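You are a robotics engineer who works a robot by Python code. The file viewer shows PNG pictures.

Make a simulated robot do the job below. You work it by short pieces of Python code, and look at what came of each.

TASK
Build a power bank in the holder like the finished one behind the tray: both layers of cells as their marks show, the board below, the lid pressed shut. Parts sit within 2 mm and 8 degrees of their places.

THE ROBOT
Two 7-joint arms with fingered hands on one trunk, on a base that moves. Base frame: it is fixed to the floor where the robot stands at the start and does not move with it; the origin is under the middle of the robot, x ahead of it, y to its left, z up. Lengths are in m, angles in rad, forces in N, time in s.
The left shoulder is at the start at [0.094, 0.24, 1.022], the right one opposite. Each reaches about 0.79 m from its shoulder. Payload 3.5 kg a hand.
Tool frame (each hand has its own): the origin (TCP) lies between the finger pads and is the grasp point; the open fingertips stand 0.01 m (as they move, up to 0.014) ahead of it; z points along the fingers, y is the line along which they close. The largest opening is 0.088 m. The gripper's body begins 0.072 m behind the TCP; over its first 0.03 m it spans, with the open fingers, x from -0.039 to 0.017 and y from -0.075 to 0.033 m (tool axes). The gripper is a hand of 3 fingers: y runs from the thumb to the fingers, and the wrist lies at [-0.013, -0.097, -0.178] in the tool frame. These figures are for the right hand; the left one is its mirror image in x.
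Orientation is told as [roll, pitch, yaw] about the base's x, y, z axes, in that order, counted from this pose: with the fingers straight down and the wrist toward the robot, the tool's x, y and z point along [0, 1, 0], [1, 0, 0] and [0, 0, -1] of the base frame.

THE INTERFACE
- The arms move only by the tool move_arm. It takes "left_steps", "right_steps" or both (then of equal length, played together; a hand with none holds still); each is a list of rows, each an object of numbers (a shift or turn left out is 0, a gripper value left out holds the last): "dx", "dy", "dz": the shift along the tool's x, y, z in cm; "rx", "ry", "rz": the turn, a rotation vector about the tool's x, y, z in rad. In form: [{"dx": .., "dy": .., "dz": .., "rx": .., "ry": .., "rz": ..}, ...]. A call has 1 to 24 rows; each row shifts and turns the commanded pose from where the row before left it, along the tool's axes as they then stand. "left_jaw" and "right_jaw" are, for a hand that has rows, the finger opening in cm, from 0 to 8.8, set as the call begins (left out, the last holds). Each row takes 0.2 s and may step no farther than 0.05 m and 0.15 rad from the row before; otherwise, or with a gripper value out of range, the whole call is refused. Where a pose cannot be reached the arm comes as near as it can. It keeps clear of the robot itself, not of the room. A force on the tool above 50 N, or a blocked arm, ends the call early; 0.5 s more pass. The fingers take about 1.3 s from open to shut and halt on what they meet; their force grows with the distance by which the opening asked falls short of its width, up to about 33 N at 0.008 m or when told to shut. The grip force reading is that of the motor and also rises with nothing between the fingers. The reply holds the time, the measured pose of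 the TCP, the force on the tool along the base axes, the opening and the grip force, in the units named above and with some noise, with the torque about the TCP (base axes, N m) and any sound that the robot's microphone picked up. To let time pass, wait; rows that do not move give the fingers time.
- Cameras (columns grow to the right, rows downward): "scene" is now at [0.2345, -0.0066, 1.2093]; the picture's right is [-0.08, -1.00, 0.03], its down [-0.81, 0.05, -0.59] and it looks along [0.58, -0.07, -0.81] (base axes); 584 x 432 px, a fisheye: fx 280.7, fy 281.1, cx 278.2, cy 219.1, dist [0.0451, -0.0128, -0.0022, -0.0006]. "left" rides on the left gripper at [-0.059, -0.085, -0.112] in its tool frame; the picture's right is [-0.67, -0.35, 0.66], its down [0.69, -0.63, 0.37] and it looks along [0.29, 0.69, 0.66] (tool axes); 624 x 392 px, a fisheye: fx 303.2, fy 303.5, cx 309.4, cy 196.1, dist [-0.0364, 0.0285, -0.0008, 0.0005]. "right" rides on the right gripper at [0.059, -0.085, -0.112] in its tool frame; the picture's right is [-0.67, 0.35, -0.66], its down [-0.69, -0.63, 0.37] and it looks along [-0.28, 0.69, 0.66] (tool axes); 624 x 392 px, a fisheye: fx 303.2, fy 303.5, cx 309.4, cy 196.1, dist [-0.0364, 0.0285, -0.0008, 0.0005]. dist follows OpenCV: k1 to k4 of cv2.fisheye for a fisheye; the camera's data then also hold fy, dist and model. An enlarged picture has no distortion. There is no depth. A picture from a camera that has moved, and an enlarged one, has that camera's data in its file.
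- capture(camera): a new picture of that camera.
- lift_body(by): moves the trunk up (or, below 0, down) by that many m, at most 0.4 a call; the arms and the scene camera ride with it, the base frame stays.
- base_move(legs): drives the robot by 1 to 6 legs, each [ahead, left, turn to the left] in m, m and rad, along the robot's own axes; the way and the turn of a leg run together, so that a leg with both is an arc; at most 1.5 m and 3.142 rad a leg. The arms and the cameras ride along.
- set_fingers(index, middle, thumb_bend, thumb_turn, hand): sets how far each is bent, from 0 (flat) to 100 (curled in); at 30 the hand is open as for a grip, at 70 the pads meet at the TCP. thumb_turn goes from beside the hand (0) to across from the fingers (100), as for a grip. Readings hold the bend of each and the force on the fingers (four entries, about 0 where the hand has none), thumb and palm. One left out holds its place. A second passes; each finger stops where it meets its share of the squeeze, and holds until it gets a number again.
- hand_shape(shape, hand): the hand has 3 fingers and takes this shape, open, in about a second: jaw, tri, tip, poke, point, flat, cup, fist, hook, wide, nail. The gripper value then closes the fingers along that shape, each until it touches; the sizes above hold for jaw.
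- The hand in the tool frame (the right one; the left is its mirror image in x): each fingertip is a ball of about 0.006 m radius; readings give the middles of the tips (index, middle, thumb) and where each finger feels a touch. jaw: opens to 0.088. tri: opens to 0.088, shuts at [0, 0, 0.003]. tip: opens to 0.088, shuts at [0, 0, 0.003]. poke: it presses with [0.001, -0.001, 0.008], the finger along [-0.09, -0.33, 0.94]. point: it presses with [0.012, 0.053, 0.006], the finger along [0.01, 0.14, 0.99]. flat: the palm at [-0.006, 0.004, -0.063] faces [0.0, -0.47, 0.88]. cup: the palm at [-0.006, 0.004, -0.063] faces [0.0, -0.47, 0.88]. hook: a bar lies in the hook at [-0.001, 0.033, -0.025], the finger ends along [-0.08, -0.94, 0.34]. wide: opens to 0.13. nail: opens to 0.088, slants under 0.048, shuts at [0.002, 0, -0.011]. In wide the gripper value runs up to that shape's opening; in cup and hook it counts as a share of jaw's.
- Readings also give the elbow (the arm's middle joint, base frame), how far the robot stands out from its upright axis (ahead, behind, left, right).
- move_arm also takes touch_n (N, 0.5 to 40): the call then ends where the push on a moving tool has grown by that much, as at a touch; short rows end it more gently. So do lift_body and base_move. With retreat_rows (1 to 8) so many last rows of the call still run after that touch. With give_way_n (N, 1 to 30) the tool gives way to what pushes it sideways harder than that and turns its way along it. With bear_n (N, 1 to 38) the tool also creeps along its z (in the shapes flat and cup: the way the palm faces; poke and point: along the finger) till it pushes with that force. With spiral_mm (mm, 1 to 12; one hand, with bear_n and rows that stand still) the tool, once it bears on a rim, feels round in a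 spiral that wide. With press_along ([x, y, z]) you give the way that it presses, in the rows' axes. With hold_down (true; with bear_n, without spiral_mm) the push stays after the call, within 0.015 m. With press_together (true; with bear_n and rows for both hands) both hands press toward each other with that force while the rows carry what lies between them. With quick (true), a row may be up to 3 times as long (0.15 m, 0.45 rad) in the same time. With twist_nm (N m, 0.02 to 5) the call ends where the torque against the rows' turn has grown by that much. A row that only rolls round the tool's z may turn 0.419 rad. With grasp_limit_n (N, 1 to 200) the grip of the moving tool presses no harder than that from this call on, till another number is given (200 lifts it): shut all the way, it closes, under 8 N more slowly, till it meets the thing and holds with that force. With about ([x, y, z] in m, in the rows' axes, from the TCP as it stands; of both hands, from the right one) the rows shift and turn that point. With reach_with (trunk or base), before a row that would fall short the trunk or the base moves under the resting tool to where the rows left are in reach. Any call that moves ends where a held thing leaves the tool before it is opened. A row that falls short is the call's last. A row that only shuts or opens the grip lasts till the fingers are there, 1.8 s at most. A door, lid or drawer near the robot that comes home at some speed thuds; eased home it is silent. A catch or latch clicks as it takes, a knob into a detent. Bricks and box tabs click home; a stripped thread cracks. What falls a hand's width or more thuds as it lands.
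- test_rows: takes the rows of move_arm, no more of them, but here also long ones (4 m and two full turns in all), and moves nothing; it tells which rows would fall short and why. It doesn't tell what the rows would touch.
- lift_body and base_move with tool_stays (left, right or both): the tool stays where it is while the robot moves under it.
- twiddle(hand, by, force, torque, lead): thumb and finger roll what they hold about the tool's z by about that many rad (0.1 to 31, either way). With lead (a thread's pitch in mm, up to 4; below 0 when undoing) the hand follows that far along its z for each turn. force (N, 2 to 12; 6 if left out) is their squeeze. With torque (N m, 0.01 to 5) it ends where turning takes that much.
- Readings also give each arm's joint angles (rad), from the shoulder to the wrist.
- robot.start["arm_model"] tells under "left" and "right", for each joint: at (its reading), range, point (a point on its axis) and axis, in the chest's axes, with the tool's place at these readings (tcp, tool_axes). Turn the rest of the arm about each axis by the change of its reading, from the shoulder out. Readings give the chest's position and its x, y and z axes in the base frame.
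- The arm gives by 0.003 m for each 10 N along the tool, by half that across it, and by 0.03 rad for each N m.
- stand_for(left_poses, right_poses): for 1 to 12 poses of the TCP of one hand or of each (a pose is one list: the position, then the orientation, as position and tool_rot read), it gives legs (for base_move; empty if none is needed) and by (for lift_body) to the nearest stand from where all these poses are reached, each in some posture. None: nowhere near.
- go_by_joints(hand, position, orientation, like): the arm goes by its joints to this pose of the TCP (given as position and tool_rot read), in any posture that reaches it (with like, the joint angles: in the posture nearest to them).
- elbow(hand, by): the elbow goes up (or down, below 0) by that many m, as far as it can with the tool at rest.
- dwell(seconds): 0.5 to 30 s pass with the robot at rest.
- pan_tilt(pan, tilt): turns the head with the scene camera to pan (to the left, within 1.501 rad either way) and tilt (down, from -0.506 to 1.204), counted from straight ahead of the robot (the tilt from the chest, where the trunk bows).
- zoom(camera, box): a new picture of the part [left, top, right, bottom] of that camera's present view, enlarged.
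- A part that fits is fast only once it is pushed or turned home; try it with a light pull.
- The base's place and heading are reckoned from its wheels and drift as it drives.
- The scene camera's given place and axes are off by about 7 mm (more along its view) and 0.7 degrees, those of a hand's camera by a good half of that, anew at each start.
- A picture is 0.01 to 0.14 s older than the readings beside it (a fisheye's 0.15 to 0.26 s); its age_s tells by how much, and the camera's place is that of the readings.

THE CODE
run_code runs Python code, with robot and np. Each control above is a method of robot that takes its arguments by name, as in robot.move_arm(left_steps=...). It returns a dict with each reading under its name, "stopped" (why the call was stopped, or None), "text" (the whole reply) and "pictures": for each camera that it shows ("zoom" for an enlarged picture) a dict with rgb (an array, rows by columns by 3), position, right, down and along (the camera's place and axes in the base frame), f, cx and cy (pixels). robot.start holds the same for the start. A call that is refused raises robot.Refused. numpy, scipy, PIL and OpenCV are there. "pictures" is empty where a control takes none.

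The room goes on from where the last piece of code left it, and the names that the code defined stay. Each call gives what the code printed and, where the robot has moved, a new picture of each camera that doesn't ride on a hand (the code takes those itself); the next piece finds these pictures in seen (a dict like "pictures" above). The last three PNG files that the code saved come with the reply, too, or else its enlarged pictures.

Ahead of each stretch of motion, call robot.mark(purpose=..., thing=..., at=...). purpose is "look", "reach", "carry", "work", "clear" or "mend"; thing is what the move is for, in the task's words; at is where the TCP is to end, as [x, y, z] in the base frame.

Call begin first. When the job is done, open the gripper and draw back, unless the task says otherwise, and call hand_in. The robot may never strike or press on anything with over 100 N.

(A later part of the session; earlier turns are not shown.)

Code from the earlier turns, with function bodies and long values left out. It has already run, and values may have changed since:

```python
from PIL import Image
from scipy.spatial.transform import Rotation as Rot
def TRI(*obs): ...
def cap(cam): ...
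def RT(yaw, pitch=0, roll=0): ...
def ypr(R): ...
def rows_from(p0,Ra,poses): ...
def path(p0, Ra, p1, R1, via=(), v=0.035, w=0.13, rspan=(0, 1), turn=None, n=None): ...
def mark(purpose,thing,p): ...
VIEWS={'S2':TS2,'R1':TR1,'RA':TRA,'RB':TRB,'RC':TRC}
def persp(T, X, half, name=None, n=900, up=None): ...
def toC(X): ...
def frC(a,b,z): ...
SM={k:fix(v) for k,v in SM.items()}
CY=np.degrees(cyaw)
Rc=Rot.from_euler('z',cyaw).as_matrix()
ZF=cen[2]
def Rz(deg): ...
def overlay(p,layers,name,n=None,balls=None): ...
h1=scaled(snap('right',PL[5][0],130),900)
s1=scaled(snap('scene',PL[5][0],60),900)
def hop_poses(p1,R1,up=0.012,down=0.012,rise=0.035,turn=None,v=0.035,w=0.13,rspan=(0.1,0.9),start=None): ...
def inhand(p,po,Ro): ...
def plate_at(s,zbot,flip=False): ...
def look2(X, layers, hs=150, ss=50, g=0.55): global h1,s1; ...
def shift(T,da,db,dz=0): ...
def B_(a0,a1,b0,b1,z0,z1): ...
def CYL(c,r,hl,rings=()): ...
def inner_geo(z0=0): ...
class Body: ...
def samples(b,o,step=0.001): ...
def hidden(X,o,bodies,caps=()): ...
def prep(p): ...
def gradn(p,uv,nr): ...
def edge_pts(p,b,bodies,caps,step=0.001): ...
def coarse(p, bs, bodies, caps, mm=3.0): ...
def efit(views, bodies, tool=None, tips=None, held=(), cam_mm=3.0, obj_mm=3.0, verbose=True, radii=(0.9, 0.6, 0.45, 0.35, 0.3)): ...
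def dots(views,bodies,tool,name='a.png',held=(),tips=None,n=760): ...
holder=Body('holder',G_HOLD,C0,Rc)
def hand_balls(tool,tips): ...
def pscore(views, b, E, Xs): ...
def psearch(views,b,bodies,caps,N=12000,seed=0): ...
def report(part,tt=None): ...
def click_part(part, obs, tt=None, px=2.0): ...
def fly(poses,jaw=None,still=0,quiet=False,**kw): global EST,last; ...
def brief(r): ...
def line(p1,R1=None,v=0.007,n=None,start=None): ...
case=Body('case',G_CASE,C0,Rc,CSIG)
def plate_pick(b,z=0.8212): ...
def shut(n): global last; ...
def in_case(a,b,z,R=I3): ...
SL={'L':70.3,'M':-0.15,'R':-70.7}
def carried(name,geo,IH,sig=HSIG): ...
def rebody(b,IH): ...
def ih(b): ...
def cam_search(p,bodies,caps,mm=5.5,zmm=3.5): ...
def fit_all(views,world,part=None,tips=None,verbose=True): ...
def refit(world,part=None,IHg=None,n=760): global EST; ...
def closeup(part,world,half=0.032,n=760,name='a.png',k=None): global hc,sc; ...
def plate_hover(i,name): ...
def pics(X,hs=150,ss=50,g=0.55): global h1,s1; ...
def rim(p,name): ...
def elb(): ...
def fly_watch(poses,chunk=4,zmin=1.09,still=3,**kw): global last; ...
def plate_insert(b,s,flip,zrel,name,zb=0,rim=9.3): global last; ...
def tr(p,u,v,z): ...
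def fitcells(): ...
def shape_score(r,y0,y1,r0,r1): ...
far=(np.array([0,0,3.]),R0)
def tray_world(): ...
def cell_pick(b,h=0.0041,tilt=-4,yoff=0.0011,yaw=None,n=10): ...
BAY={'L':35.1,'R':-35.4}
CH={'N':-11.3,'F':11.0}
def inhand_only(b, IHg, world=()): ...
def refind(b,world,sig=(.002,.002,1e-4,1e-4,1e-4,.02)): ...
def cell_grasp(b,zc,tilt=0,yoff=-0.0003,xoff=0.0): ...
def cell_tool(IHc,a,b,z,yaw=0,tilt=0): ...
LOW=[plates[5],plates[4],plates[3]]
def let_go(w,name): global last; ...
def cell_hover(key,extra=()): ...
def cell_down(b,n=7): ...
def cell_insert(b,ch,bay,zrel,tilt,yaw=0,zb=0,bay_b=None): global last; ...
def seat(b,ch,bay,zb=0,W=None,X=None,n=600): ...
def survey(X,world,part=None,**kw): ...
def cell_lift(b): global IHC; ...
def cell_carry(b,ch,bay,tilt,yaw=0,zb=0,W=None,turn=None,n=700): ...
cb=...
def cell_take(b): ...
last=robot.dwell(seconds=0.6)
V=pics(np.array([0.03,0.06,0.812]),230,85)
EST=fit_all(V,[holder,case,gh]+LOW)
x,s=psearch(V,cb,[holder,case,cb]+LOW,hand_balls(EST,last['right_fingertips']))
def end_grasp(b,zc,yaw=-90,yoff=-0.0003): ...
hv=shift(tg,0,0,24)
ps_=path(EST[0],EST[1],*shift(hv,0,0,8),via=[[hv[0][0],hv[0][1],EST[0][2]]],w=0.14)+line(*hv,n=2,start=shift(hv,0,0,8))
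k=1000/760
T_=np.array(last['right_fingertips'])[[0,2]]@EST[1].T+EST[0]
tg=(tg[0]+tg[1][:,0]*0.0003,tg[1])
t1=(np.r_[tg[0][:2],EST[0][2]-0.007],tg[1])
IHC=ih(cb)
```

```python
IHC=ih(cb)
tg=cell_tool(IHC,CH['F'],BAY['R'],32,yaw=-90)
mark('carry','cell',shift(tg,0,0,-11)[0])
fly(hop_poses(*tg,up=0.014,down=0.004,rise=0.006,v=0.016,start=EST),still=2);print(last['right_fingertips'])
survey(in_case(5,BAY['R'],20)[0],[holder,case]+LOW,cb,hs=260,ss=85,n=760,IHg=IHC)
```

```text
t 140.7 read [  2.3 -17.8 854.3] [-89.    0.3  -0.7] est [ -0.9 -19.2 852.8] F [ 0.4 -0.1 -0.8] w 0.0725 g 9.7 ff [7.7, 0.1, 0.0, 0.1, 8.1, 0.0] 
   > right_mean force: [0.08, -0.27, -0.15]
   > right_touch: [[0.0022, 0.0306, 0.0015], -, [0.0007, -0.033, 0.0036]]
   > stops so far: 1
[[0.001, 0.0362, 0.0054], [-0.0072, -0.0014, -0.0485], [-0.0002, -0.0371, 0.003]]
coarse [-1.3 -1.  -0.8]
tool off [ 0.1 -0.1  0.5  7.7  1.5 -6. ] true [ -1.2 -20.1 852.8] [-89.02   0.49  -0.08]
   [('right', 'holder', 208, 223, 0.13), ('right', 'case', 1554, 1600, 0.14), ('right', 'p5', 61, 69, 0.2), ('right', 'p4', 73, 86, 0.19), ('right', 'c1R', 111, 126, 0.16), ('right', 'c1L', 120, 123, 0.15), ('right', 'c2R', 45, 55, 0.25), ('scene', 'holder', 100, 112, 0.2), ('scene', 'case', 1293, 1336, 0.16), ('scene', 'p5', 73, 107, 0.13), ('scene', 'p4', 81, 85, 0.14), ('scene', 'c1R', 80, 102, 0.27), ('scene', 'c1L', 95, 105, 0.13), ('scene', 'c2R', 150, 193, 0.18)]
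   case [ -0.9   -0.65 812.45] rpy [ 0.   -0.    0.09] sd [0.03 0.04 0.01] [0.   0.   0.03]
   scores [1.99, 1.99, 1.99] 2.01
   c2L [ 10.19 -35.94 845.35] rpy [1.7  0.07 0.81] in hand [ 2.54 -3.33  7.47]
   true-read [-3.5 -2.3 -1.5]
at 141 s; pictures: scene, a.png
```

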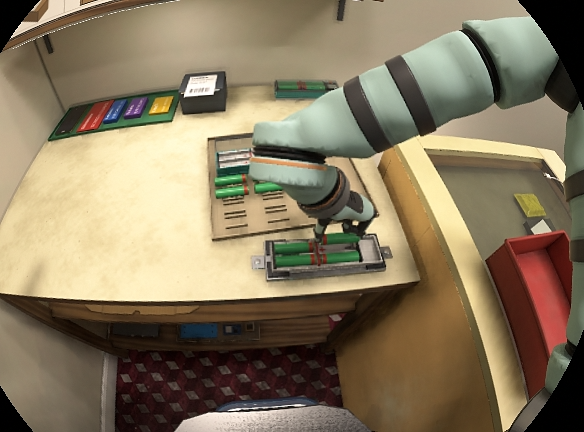

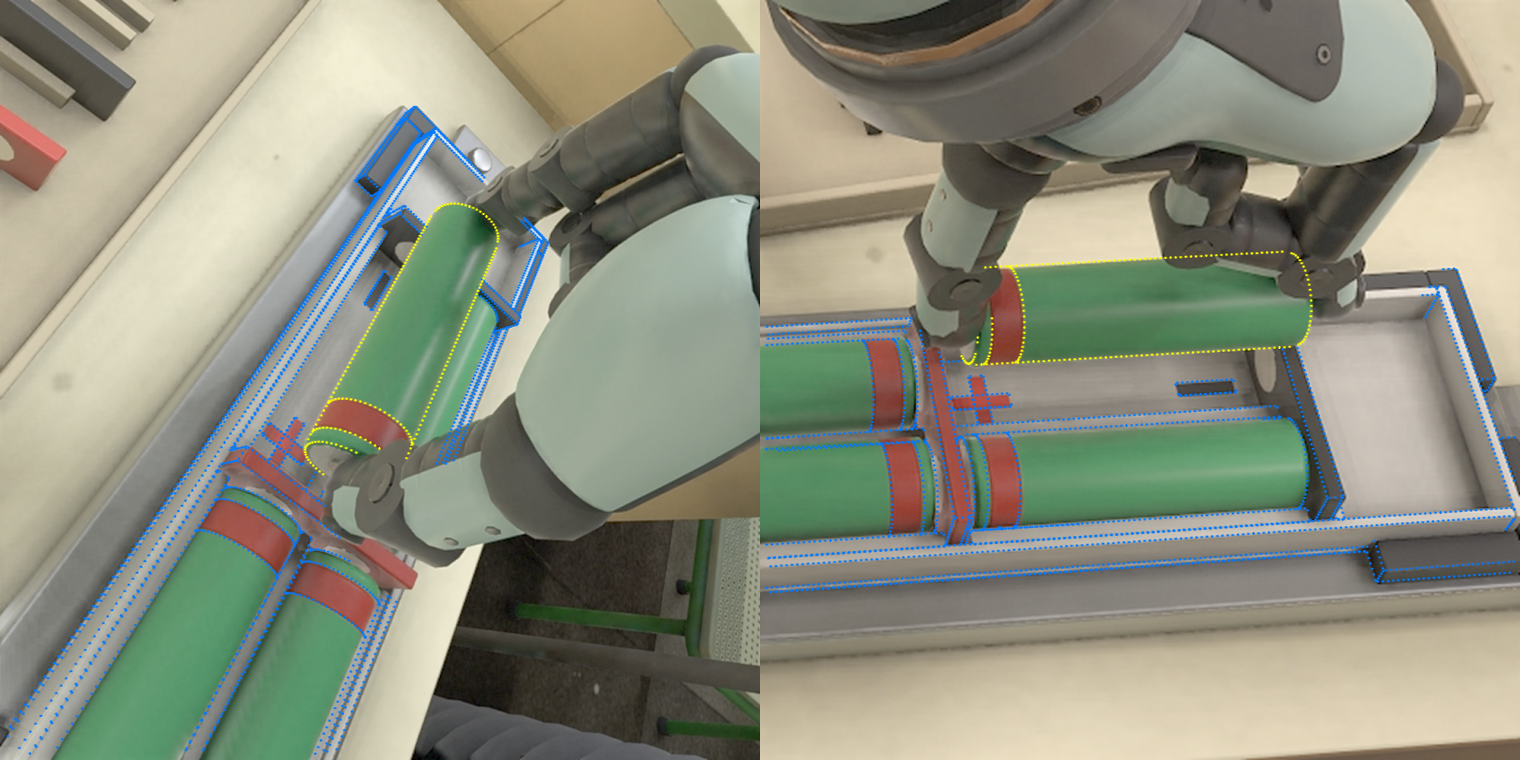

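```python
ok=cell_insert(cb,'F','R',21.6,0,yaw=-90)
print(toC(EST[0]+EST[1]@ih(cb)[0]) if False else '')
if ok:
    let_go(7.2,'cell');seat(cb,'F','R',n=700);LOW.append(cb)
```

```text
t 142.4 read [  1.1 -19.9 843.8] [-89.6  -1.2  -0.6] est [ -1.3 -20.  841.6] F [-0.3  0.1 -0.3] w 0.0727 g 10.3 ff [8.2, 0.0, 0.1, 0.0, 8.7, 0.1] 
   > right_touch: [[0.0011, 0.0317, 0.001], -, [-0.0009, -0.0334, 0.0035]]
   > stops so far: 1

t 143.1 read [  1.1 -19.9 843.4] [-89.6  -1.2  -0.6] est [ -1.3 -20.  841.6] F [-0.2  0.6 -0.6] w 0.0706 g 0.0 ff [0.8, 0.0, 0.1, 0.0, 0.9, 0.1] 
   > right_mean force: [-0.26, 0.19, -0.43]
   > right_touch: [[-0.0005, 0.0313, 0.0013], -, [0.0002, -0.0329, 0.0032]]
   > stops so far: 1
coarse [0.4 0.1 0.3]
tool off [ 0.1  0.   0.1  4.3 -3.4  1. ] true [ -0.9 -20.7 842.3] [-89.69  -0.96   0.2 ]
   [('right', 'holder', 88, 112, 0.15), ('right', 'case', 1119, 1206, 0.07), ('right', 'p5', 28, 43, 0.07), ('right', 'p4', 37, 128, 0.13), ('right', 'c1R', 51, 59, 0.19), ('right', 'c1L', 105, 122, 0.11), ('right', 'c2R', 61, 79, 0.09), ('right', 'c2L', 105, 188, 0.04), ('scene', 'holder', 38, 53, 0.18), ('scene', 'case', 1006, 1177, 0.17), ('scene', 'p5', 60, 87, 0.1), ('scene', 'p4', 29, 130, 0.16), ('scene', 'c1R', 58, 93, 0.23), ('scene', 'c1L', 65, 74, 0.16), ('scene', 'c2R', 149, 183, 0.19), ('scene', 'c2L', 48, 132, 0.15)]
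   case [ -0.88  -0.92 812.45] rpy [ 0.   -0.    0.04] sd [0.03 0.07 0.01] [0.   0.   0.03]
   c2L [ 10.24 -36.11 821.47] rpy [-0.06  0.    0.07] sd [0.07 0.11 0.17] [0.3  0.01 0.15]
   true-read [-2.  -0.8 -1.1]
at 143 s; pictures: scene, a.png
```

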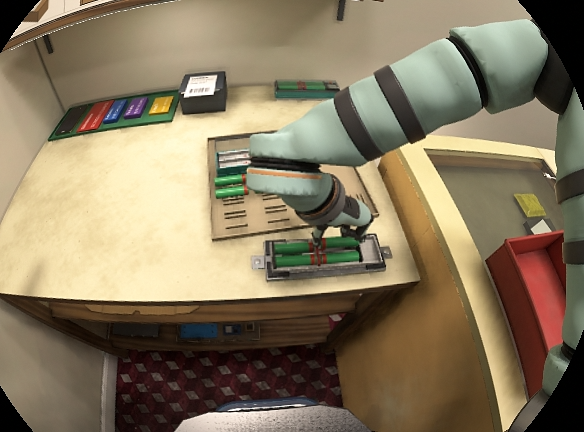

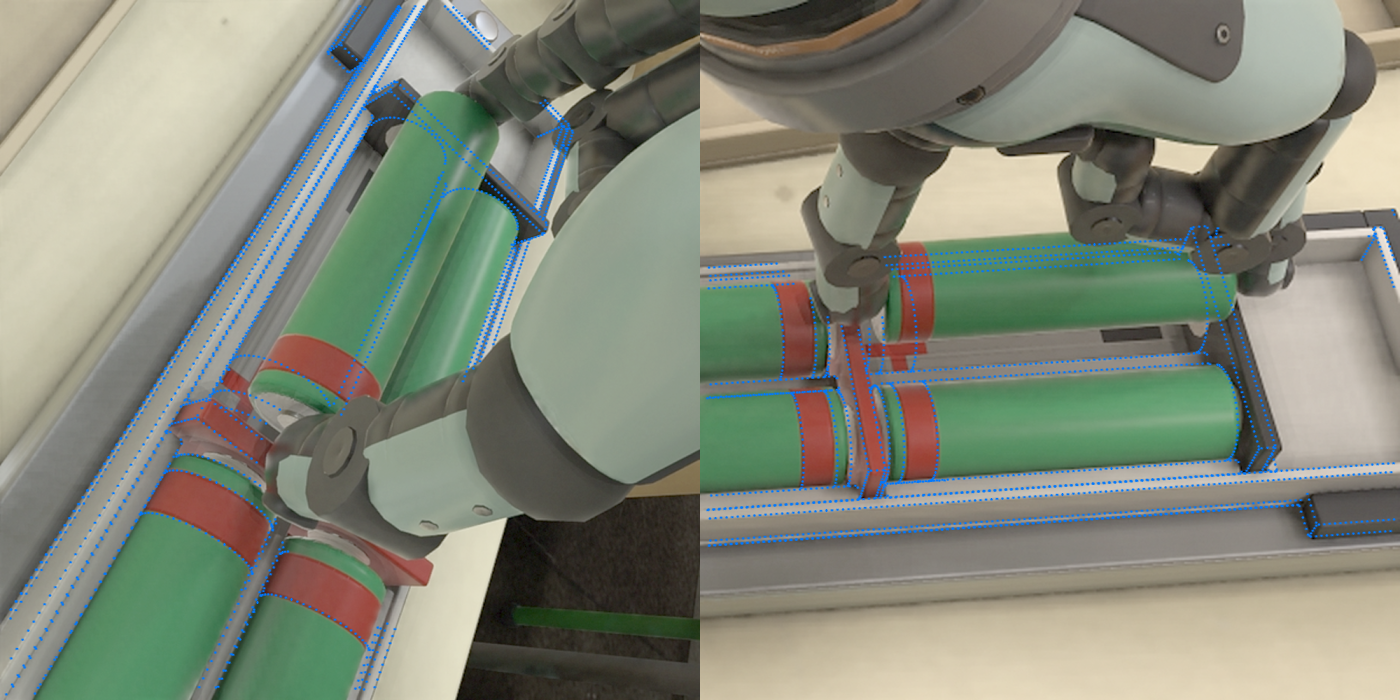

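```python
LOW.remove(cb)
let_go(7.9,'cell');seat(cb,'F','R',n=700);LOW.append(cb)
```

```text
t 144.8 read [  1.1 -19.9 843.5] [-89.6  -1.2  -0.6] est [ -0.9 -20.7 842.3] F [-0.3  0.3  0.4] w 0.0799 g 0.0 ff [0.0, 0.0, 0.0, 0.0, 0.0, 0.0] 
   > right_mean force: [0.0, 0.16, -0.41]
   > stops so far: 1
coarse [ 0.1  0.  -0.1]
tool off [ 0.3 -0.   0.  -2.7  2.1  2.4] true [ -0.7 -20.9 842.3] [-89.55  -1.11   0.08]
   [('right', 'holder', 86, 113, 0.24), ('right', 'case', 1082, 1165, 0.07), ('right', 'p5', 38, 49, 0.14), ('right', 'p4', 107, 129, 0.11), ('right', 'c1L', 79, 92, 0.05), ('right', 'c2R', 93, 135, 0.1), ('right', 'c2L', 200, 220, 0.07), ('scene', 'holder', 57, 75, 0.1), ('scene', 'case', 1120, 1244, 0.17), ('scene', 'p5', 52, 100, 0.16), ('scene', 'p4', 99, 126, 0.1), ('scene', 'c1R', 85, 93, 0.27), ('scene', 'c1L', 38, 44, 0.12), ('scene', 'c2R', 125, 172, 0.19), ('scene', 'c2L', 151, 159, 0.14)]
   case [ -0.73  -1.53 812.45] rpy [ 0.   -0.    0.12] sd [0.03 0.07 0.01] [0.   0.   0.03]
   c2L [  9.8  -36.64 821.01] rpy [-0.32  0.01  0.15] sd [0.04 0.06 0.07] [0.14 0.01 0.09]
   true-read [-1.8 -1.  -1.2]
at 145 s; pictures: scene, a.png
```

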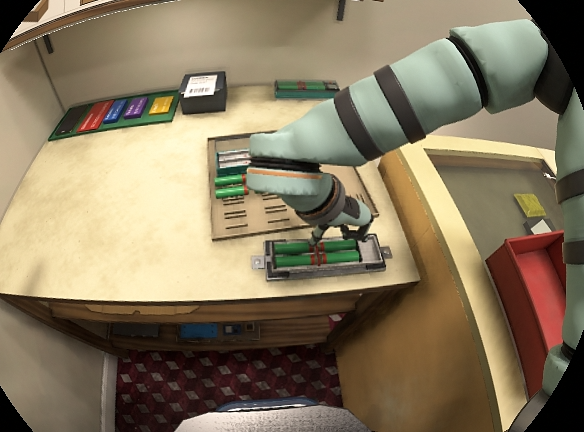

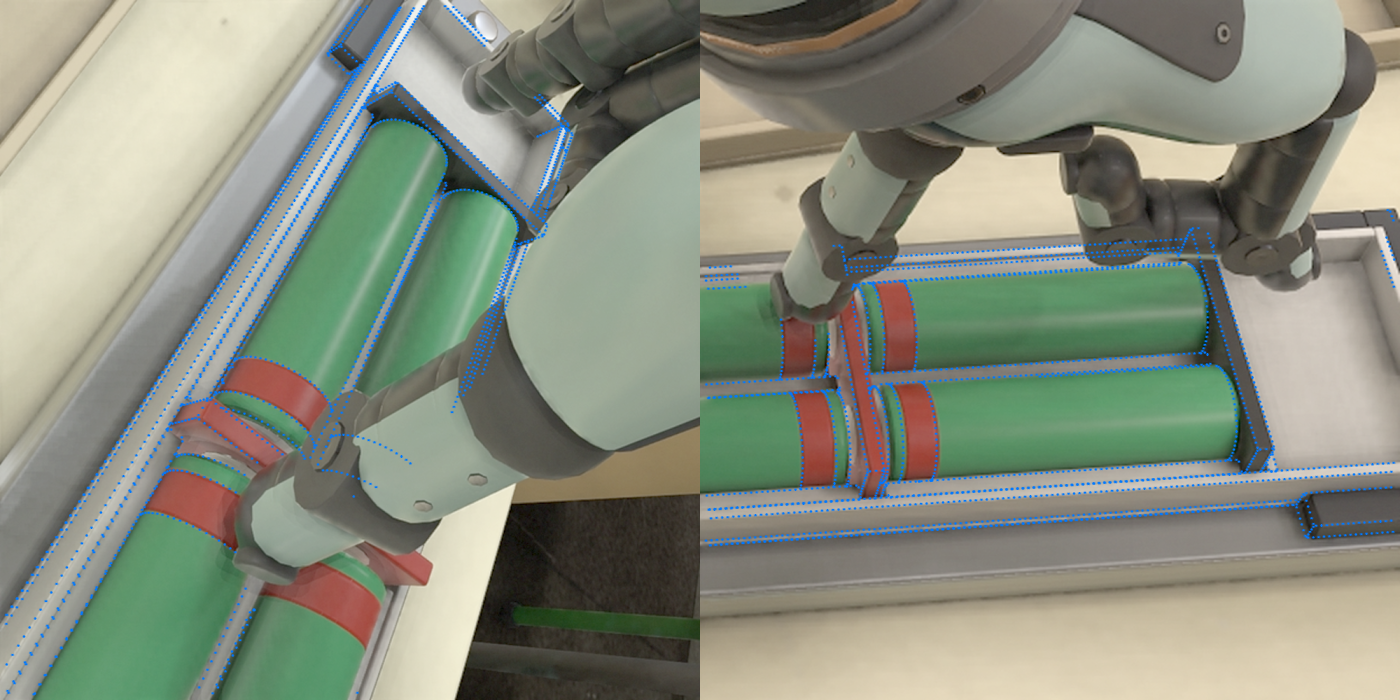

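```python
for b in LOW: b.use=False
case.p,case.R=frC(-0.0007,-0.0006,ZF),Rc.copy()
EST=fit_all([h1,s1],[holder,case]+LOW)
for b,(a_,b_,z_) in zip(LOW,[(-0.1,SL['L'],8.85),(-0.1,SL['M'],8.85),(-0.1,SL['R'],8.85),(CH['N'],BAY['L'],9.1),(CH['F'],BAY['L'],9.1),(CH['N'],BAY['R'],9.1),(CH['F'],BAY['R'],9.1)]): b.p=in_case(a_,b_,z_)[0]
Xs=[0.275,-0.04,0.81]
MV=[persp(VIEWS[k],Xs,0.05,None,1000,up=[1,0,0]) for k in('RA','RC','RB','S2')]
for p in MV: prep(p)
F={'b_FL':((197,336),(218,102),(195,197)),'b_NL':((155,620),(168,487),(144,508)),'b_NR':((476,618),(443,598),(452,601))}
bc=(SM['b_FL']+SM['b_NR'])/2;bc[2]=0.8029;Rb=Rz(-2.2)
for k in SM:
    if k[0] in 'bcu': print(k,((SM[k]-bc)@Rb*1e3).round(1))
dc=(SM['d_FL']+SM['d_NR']+SM['d_FR']+SM['d_NL'])/4;d_=SM['d_FL']+SM['d_FR']-SM['d_NL']-SM['d_NR'];dyaw=np.degrees(np.arctan2(d_[1],d_[0]));print('display',dc,dyaw,np.linalg.norm(d_)/2,np.linalg.norm(SM['d_FL']+SM['d_NL']-SM['d_FR']-SM['d_NR'])/2)
kc=(SM['k_FL']+SM['k_NR'])/2;d_=SM['k_FL']-SM['k_NL'];print('button',kc,np.degrees(np.arctan2(d_[1],d_[0])),np.linalg.norm(d_),np.linalg.norm(SM['k_NR']-SM['k_NL']),SM['k_top'])
G_BOARD=[B_(-23.3,23.3,-16,16,0,1.5),B_(-5.7,5.7,-0.9,10.9,1.5,13.7),B_(-21.3,-8.1,-16,-2.2,1.5,8.2),B_(8.1,21.3,-16,-2.2,1.5,8.2),B_(-4.2,4.2,-16,-9.5,1.5,4.6)]
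G_DISP=[B_(-15.75,15.75,-15.1,15.1,0,17.1),B_(-13.3,13.3,-10.7,10.7,17.1,17.15)]
G_BTN=[B_(-6.9,6.9,-6.9,6.9,0,15),B_(-3.3,3.3,-3.3,3.3,15,18.5)]
board=Body('board',G_BOARD,bc,Rb,[.001,.001,1e-4,1e-4,1e-4,.02])
disp=Body('display',G_DISP,[dc[0],dc[1],0.8029],Rz(dyaw),[.001,.001,1e-4,1e-4,1e-4,.02])
btn=Body('button',G_BTN[:1],[kc[0],kc[1],0.8029],Rz(7.3),[.001,.001,1e-4,1e-4,1e-4,.03])
SMALL=[board,disp,btn]
for b in SMALL:
    x,s=psearch(MV,b,SMALL,[],4000);b.p=b.p+x[:3];b.R=Rot.from_rotvec(x[3:]).as_matrix()@b.R;print(b.name,b.p*1e3,np.degrees(np.arctan2(b.R[1,0],b.R[0,0])),s)
dots(MV[1:3],SMALL,far,n=900)
```

```text
coarse [ 0.1  0.5 -0.3]
tool off [ 0.2  0.3  0.1 -2.6  0.8  0.1] true [ -0.7 -20.1 842.1] [-89.68  -1.11   0.16]
   [('right', 'holder', 100, 112, 0.22), ('right', 'case', 1075, 1155, 0.06), ('scene', 'holder', 56, 69, 0.16), ('scene', 'case', 1101, 1195, 0.16)]
   case [ -0.56  -0.53 812.45] rpy [ 0. -0.  0.] sd [0.09 0.12 0.01] [0.   0.   0.05]
b_FL [22.8 16.   1.7]
b_NL [-23.2  16.1   0.7]
b_NR [-22.8 -16.    1. ]
cube_NL [-6.  10.7 14.1]
cube_FL [ 4.5 10.7 14.3]
cube_NR [-4.8 -1.2 13.2]
cube_FR [ 5.5 -0.8 13.5]
usb_NL [-22.   -2.2   8.6]
usb_NR [-21.3 -15.9   7.9]
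usb2_FR [ 20.7 -15.9   8. ]
display [ 0.2911 -0.0663  0.82  ] -4.016083034426125 0.03132601978881261 0.030096524853764694
button [ 0.2477 -0.0537  0.8178] 7.425903059582933 0.013199525164133802 0.013494732021616765 [ 0.2475 -0.0535  0.8216]
board [286.7699 -23.757  802.8178] -2.350942469424025 1.964506728102934
display [291.9484 -66.3278 803.0474] -4.189329094607405 2.1118167826198584
button [248.1001 -53.7343 802.8564] 7.363157001733656 1.8916908697813641
at 145 s; pictures: a.png
```

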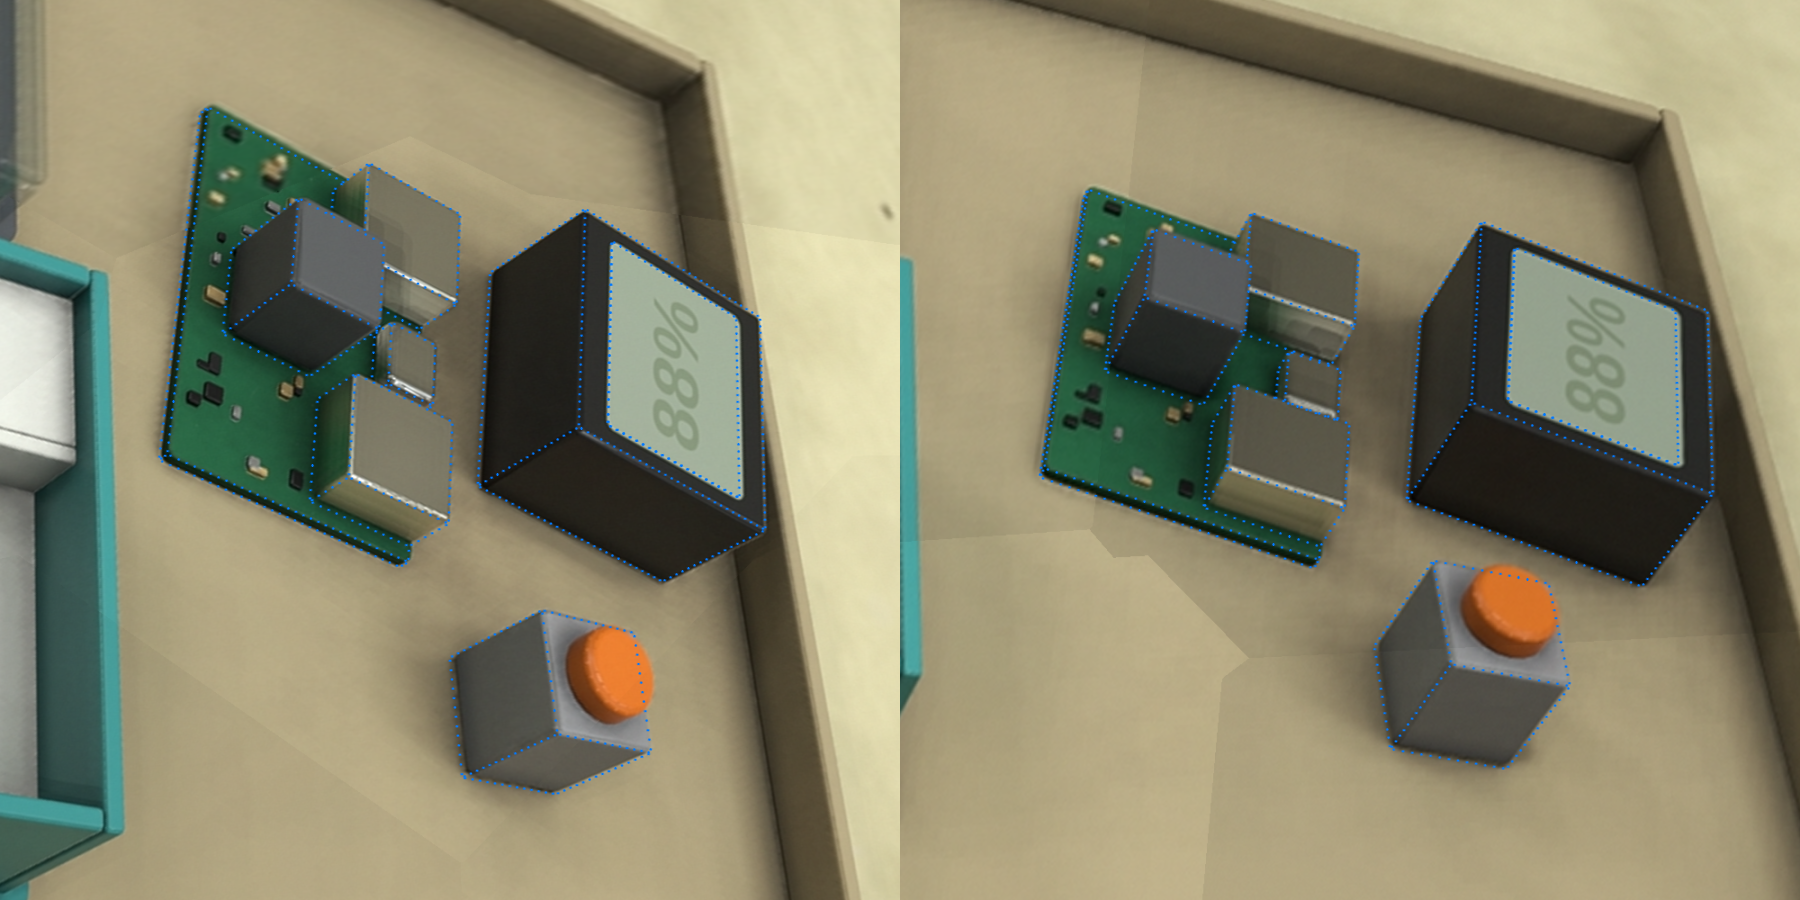

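```python
G_BOARD[1]=B_(-5.9,5.9,-1.0,11.0,1.5,13.7)
BOFF=np.array([0,0.005,0.0098])
def board_grasp(b): 
    R=RT(np.degrees(np.arctan2(b.R[1,0],b.R[0,0])));return b.p+b.R@BOFF-R@np.array([0.0002,-0.0005,0.0026]),R
tg=board_grasp(board);hv=shift(tg,0,0,18)
pl_=in_case(-0.1,-91.3+5,12.5)[0]
print(robot.test_rows(right_steps=rows_from(*EST,[shift(EST,0,0,20),(np.array([0.14,-0.02,0.87]),RT(-45)),hv,tg,hv,(pl_+[0,0,0.03],RT(CY)),(pl_,RT(CY))]))['text'])
mark('reach','board',tg[0])
fly(hop_poses(*hv,up=0.014,down=0.008,rise=0.02,start=EST,rspan=(0.05,0.85)),jaw=2.0,still=2);print(elb(),last['right_fingertips'])
for b in SMALL: b.sig=None
survey(board.p+[-0.005,-0.015,0.015],SMALL,hs=200,ss=55,n=760)
```

```text
every row is in reach
right fingertips at the last pose, as now bent (base frame): [[0.717, 0.231, 0.822], [0.686, 0.201, 0.866], [0.646, 0.181, 0.824]]
t 149.4 read [289.1 -16.1 830.8] [-2.4  0.9 -0.2] est [287.5 -19.  833.2] F [-0.2  0.3  0.8] w 0.0191 g 0.1 ff [0.0, 0.0, 0.1, 0.1, 0.1, 0.1] 
   > right_mean force: [0.11, 0.21, 0.15]
   > stops so far: 1
[-0.0397 -0.1648  1.1092] [[-0.0001, 0.0162, 0.0036], [-0.0071, -0.0032, -0.0395], [-0.0002, -0.0161, 0.0022]]
coarse [ 2.9  3.5 -1.1]
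tool off [ 0.2 -0.2 -0.3  2.   2.3 -1.8] true [290.4 -14.8 830. ] [-2.45  0.14  0.11]
   [('right', 'board', 298, 357, 0.09), ('right', 'button', 101, 123, 0.11), ('scene', 'board', 353, 398, 0.16), ('scene', 'display', 341, 375, 0.19), ('scene', 'button', 106, 123, 0.23)]
   true-read [ 1.2  1.3 -0.8]
at 149 s; pictures: scene, a.png
```

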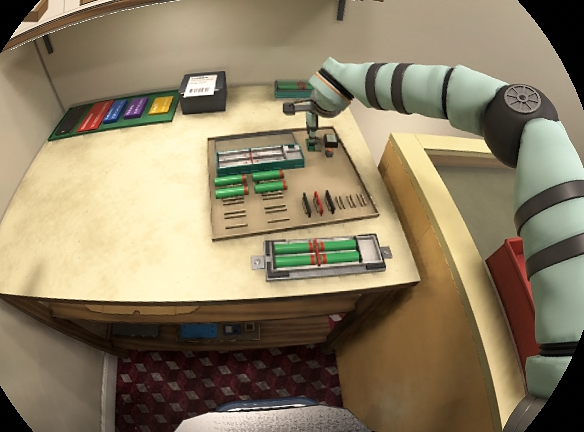

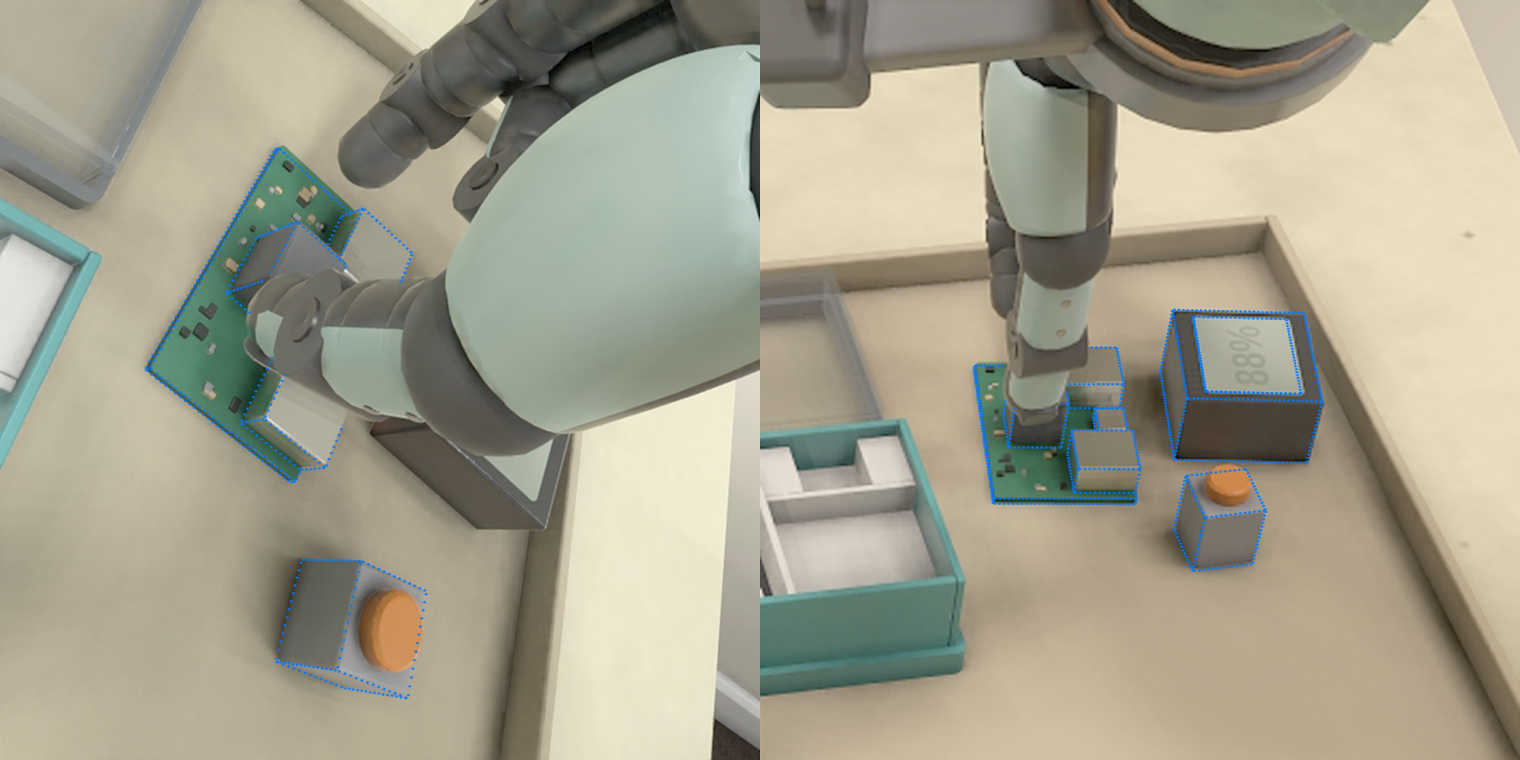

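```python
import inspect
tg=board_grasp(board); print(tg[0]*1000, ypr(tg[1])); print(EST[0]*1000, ypr(EST[1]))
print(board.__dict__.keys())
print(last['text'])
```

```text
save (p, name)
Z (cam, box, name=None)
ray (p, u, v)
proj (p, X)
onz (p, u, v, z)
tri (*obs)
W (u, v, z)
UV (X)
Rrpy (r)
rpyR (R)
rod (a, t)
fk (h, q, full=False)
ik (h, p, R, q0, it=60)
sweep (h, ru, rv, u, v, z, dz=0, head=0, CR=array([[ 0.9556,  0.    ,  0.2946],
       [-0.0004,  1.    ,  0.0013],
       [-0.2946, -0.0014,  0.9556]]), Cp=array([0.0619, 0.0021, 1.0315]), verbose=False)
ik2 (h, p, R, q0, it=40, w=0.02)
follow (h, q, p1, R1, n=12)
inter (i, j)
P (p, X, cal=None)
sols (h, pc, Rc, n=30)
loc (ru, rv, u, v, z, yaw, dz=0, head=0)
toT (X)
toB (X)
campose (p, cal=None)
projc (p, c)
dirc (p, u, v)
RAY (p, u, v, cal=None)
ONZ (p, u, v, z)
TRI (*obs)
cap (cam)
zm (cam, box)
tiles (cam, box, size=90)
warp (T, X)
ortho (T, z, ur, vr, res=0.00025, grid=0.01, name=None)
pose_of (r, h='right')
RT (yaw, pitch=0, roll=0)
ypr (R)
rows_from (p0, Ra, poses)
path (p0, Ra, p1, R1, via=(), v=0.035, w=0.13, rspan=(0, 1), turn=None, n=None)
show (r, h='right')
run (poses, jaw=None, h='right', still=0, quiet=False, **kw)
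go (p, R=None, jaw=None, via=(), v=0.035, w=0.13, rspan=(0, 1), turn=None, n=None, h='right', **kw)
test (wps, h='right')
mark (purpose, thing, p)
blob (T, u, v, z, kind, half=0.008, res=0.0001)
BA (OBS, VIEWS, verbose=True, extra=None)
tipsT (r, h='right')
draw_ball (img, p, X, rad=0.006, col=(255, 255, 0))
zat (cam, X, size=70)
extra (c, a, X)
persp (T, X, half, name=None, n=900, up=None)
toC (X)
frC (a, b, z)
on_toolx (p, u, v, x, pT=array([0.0943, 0.0157, 0.8624]), RTl=array([[ 0.9949,  0.1006, -0.0065],
       [ 0.1007, -0.9949,  0.0044],
       [-0.006 , -0.005 , -1.    ]]))
nomcam (p)
mount (r, p)
tool_from (p)
fit_hyp (alpha, sp=1e-05, sr=2e-05, foc=False)
rebase (p, tool)
BA2 (OBS, VIEWS, extra)
B_ (a0, a1, b0, b1, z0, z1)
fix (X)
Rz (deg)
box_seg (c, R, size, which='all')
rectC (a0, a1, b0, b1, z)
case_wire (dz=0)
overlay (p, layers, name, n=None, balls=None)
snap (cam, X, size=90)
scaled (p, n)
plate_w (top, yaw)
plate_grasp (i, z)
hop_poses (p1, R1, up=0.012, down=0.012, rise=0.035, turn=None, v=0.035, w=0.13, rspan=(0.1, 0.9), start=None)
slot_pose (s, zbot, yaw=-90, inh=array([-0.0015, -0.0004, -0.0011]))
held_plate (inh=array([-0.0015, -0.0004, -0.0011]), Rin=array([[1., 0., 0.],
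       [0., 1., 0.],
       [0., 0., 1.]]))
look (X, layers, hs=150, ss=56, n=1000)
bright (p, g=0.5)
crop (p, x0, y0, x1, y1, k)
triC (*ob)
lm (k)
blocks_wire ()
solve (views, obj=None, prior=(0.002, 0.1), px=2.0, verbose=True)
plate_guess (inh=array([-0.0015, -0.0004, -0.0011]))
inhand (p, po, Ro)
rel (true_now, targets, jaw=None, n=None, v=0.006, w=0.05, still=0, quiet=False, **kw)
tool_for (IH, po, Ro)
part_w (po, Ro, size=(0.047, 0.003, 0.0177))
plate_at (s, zbot, flip=False)
look2 (X, layers, hs=150, ss=50, g=0.55)
shift (T, da, db, dz=0)
CYL (c, r, hl, rings=())
inner_geo (z0=0)
samples (b, o, step=0.001)
hidden (X, o, bodies, caps=())
hand_balls (tool, tips)
prep (p)
gradn (p, uv, nr)
edge_pts (p, b, bodies, caps, step=0.001)
coarse (p, bs, bodies, caps, mm=3.0)
efit (views, bodies, tool=None, tips=None, held=(), cam_mm=3.0, obj_mm=3.0, verbose=True, radii=(0.9, 0.6, 0.45, 0.35, 0.3))
dots (views, bodies, tool, name='a.png', held=(), tips=None, n=760)
pscore (views, b, E, Xs)
psearch (views, b, bodies, caps, N=12000, seed=0)
fit_all (views, world, part=None, tips=None, verbose=True)
report (part, tt=None)
click_part (part, obs, tt=None, px=2.0)
fly (poses, jaw=None, still=0, quiet=False, **kw)
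brief (r)
line (p1, R1=None, v=0.007, n=None, start=None)
pics (X, hs=150, ss=50, g=0.55)
survey (X, world, part=None, **kw)
plate_pick (b, z=0.8212)
shut (n)
in_case (a, b, z, R=array([[1., 0., 0.],
       [0., 1., 0.],
       [0., 0., 1.]]))
carried (name, geo, IH, sig=[0.002, 0.002, 0.002, 0.08, 0.08, 0.08])
rebody (b, IH)
ih (b)
cam_search (p, bodies, caps, mm=5.5, zmm=3.5)
refit (world, part=None, IHg=None, n=760)
closeup (part, world, half=0.032, n=760, name='a.png', k=None)
plate_hover (i, name)
rim (p, name)
elb ()
fly_watch (poses, chunk=4, zmin=1.09, still=3, **kw)
plate_insert (b, s, flip, zrel, name, zb=0, rim=9.3)
tr (p, u, v, z)
fitcells ()
shape_score (r, y0, y1, r0, r1)
cell_grasp (b, zc, tilt=0, yoff=-0.0003, xoff=0.0)
tray_world ()
cell_pick (b, h=0.0041, tilt=-4, yoff=0.0011, yaw=None, n=10)
inhand_only (b, IHg, world=())
refind (b, world, sig=(0.002, 0.002, 0.0001, 0.0001, 0.0001, 0.02))
cell_tool (IHc, a, b, z, yaw=0, tilt=0)
let_go (w, name)
cell_hover (key, extra=())
cell_down (b, n=7)
cell_insert (b, ch, bay, zrel, tilt, yaw=0, zb=0, bay_b=None)
seat (b, ch, bay, zb=0, W=None, X=None, n=600)
_survey (X, world, part=None, hs=150, ss=50, name='a.png', n=600, g=0.55, IHg=None)
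cell_lift (b)
cell_carry (b, ch, bay, tilt, yaw=0, zb=0, W=None, turn=None, n=700)
cell_take (b)
end_grasp (b, zc, yaw=-90, yoff=-0.0003)
[287.4664 -18.9816 815.2178] [-2.3509  0.      0.    ]
[290.3623 -14.8032 830.0363] [-2.454   0.1379  0.1096]
dict_keys(['name', 'geo', 'p', 'R', 'sig', 'use'])
time_s: 149.4
left_position: [0.3146, 0.6581, 1.0714]
left_tool_rot: [-0.003, 0.001, 0.605]
left_wrist_force: [0.3, 0.0, -0.4]
left_mean force: [-0.12, -0.04, 0.13]
left_moment: [0.02, -0.05, 0.01]
left_gripper_width: 0.0876
left_grip_force: 0.1
left_shape: jaw
left_bend: [30.0, 30.0, 30.0, 97.0]
left_finger forces: [0.0, 0.0, 0.1, 0.0, 0.0, 0.0]
left_fingertips: [[-0.0052, 0.0495, 0.0015], [0.009, 0.0496, 0.0031], [-0.0003, -0.0508, 0.0017]]
left_joint angles: [-0.159, 1.663, 1.236, 2.077, 2.391, -2.032, 1.253]
left_elbow: [0.0011, 0.61, 1.0781]
right_position: [0.9001, 0.4166, 0.8308]
right_tool_rot: [-0.004, 0.015, 0.558]
right_wrist_force: [-0.3, 0.1, 0.8]
right_mean force: [0.11, 0.21, 0.15]
right_moment: [-0.01, 0.01, -0.01]
right_gripper_width: 0.0191
right_grip_force: 0.1
right_shape: tip
right_bend: [61.0, 93.0, 63.0, 100.0]
right_finger forces: [0.0, 0.0, 0.1, 0.1, 0.1, 0.1]
right_fingertips: [[-0.0001, 0.0162, 0.0036], [-0.0071, -0.0032, -0.0395], [-0.0002, -0.0161, 0.0022]]
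right_joint angles: [2.051, 0.702, -2.004, 1.101, -1.819, 0.866, -2.334]
right_elbow: [0.7127, 0.1082, 1.1092]
right joints allow a turn about the tool's z of: [0.873, -0.349]
trunk travel left (down, up): [-0.122, 0.332]
robot x, y, heading: [0.2114, 0.1084, 0.6]
stands out: [0.78, 0.249, 0.606, 0.362]
chest position: [0.2613, 0.1422, 1.0348]
chest axes: [[0.7871, 0.5444, -0.29], [-0.5692, 0.8222, -0.0012], [0.2378, 0.166, 0.957]]
head pan, tilt: [-0.089, 0.648]
stops so far: 1
at 149 s; pictures: none, as the robot has not moved
```

```python
h=cap('right'); s=cap('scene')
from PIL import Image
Image.fromarray(h['rgb']).resize((1248,784)).save('a.png'); Image.fromarray(s['rgb']).resize((1168,864)).save('b.png')
```

```text
at 149 s; pictures: a.png, b.png
```

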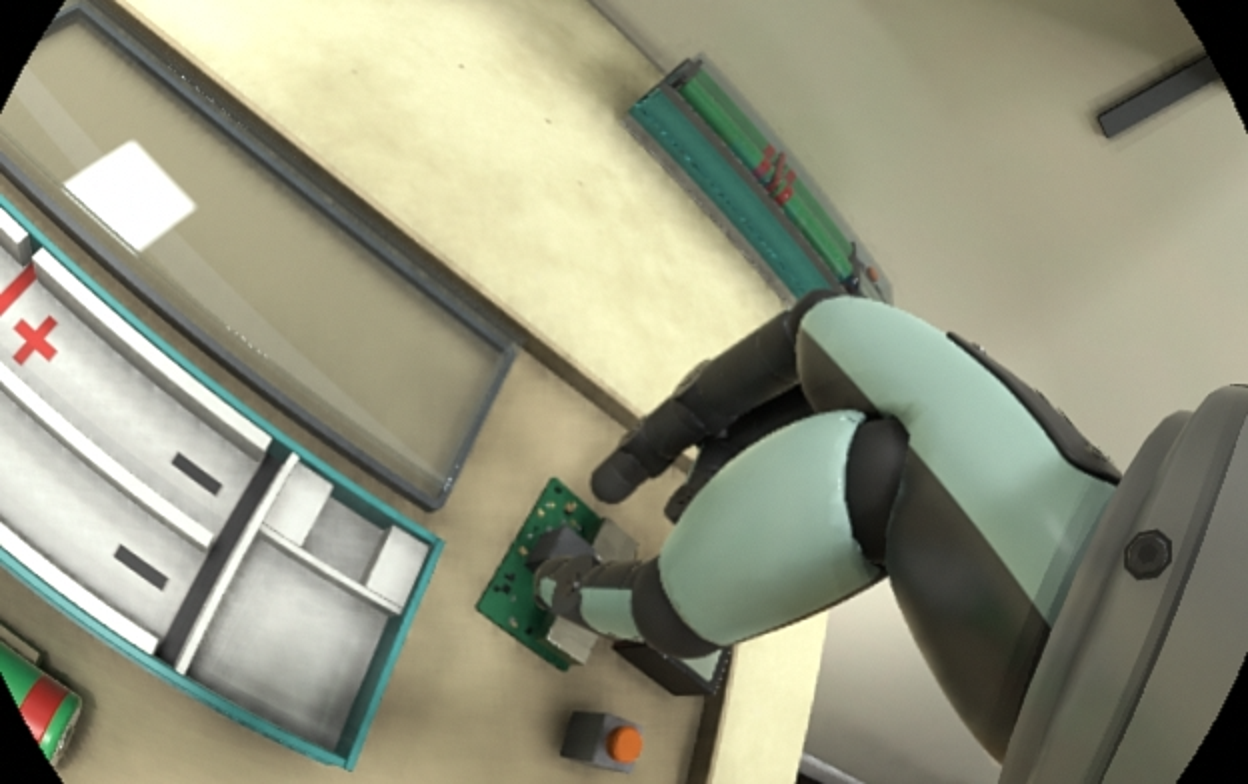

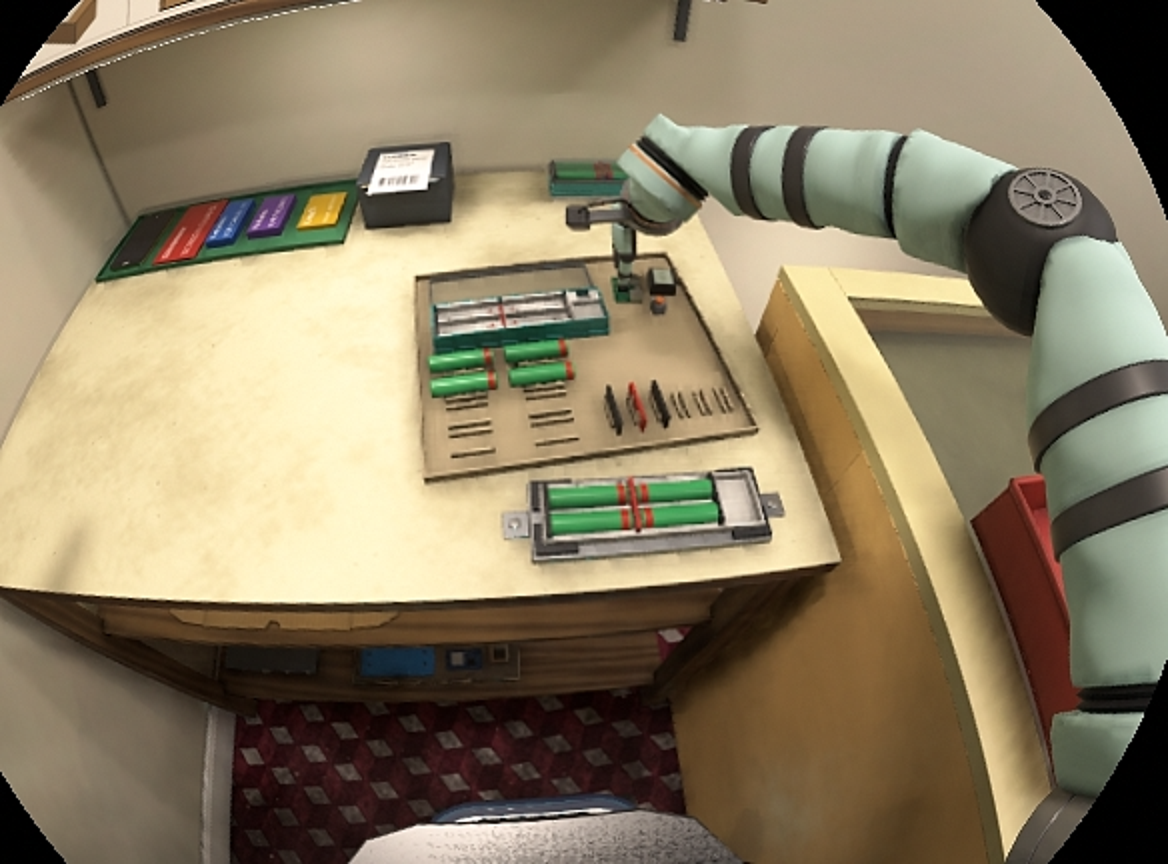

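```python
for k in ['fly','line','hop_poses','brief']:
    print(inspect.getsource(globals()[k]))
tg=board_grasp(board)
mid=(tg[0]+np.array([0,0,0.006]),tg[1])
fly(line(*mid,n=2)+line(*tg,v=0.004,start=mid),touch_n=3,still=2)
KEEP_B=False
survey(board.p+np.array([0,0,0.008]),tray_world(),hs=150,ss=40,n=700)
print(EST[0]*1e3,ypr(EST[1]), (tg[0]-EST[0])*1e3)
```

```text
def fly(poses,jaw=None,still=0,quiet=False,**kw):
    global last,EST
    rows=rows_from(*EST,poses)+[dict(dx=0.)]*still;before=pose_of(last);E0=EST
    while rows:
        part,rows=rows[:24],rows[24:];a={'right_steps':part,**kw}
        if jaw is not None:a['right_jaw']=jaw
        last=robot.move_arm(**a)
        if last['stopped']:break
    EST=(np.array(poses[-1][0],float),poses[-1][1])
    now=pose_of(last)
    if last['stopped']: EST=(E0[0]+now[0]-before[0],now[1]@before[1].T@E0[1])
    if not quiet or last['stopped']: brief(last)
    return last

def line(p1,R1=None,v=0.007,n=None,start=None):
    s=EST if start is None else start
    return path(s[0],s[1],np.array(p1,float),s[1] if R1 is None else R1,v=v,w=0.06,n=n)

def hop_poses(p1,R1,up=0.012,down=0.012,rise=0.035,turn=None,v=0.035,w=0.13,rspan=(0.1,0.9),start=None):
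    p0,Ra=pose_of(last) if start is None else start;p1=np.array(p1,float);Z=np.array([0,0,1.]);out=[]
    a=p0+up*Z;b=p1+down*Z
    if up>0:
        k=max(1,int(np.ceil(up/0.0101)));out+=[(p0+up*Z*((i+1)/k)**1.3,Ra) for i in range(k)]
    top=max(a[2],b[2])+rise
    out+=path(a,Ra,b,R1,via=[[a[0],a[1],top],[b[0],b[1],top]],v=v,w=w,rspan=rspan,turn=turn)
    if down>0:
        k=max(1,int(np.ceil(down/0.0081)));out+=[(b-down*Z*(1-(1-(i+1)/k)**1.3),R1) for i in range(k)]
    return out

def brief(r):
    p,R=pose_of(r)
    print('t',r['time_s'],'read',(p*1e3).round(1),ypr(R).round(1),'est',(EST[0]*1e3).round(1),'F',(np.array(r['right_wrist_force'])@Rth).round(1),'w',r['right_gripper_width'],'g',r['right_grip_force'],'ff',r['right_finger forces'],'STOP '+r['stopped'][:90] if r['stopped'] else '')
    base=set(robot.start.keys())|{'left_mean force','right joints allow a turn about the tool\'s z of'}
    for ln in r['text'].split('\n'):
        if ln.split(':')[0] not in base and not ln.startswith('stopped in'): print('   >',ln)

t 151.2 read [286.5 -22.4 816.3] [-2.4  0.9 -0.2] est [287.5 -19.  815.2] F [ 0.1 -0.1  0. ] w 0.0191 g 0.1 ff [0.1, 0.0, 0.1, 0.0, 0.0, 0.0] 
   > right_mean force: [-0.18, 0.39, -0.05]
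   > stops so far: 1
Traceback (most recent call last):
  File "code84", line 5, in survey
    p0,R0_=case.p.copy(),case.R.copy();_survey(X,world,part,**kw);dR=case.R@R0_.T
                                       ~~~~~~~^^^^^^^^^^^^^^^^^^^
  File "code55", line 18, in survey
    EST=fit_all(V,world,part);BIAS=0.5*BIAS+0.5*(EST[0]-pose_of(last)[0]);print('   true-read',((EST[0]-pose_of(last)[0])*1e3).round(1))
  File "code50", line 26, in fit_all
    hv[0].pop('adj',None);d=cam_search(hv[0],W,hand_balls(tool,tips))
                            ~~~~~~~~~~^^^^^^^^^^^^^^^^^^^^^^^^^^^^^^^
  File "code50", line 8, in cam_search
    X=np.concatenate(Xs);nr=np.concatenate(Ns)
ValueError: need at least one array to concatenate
at 151 s; pictures: scene, 431_zoom.png, 433_zoom.png
```

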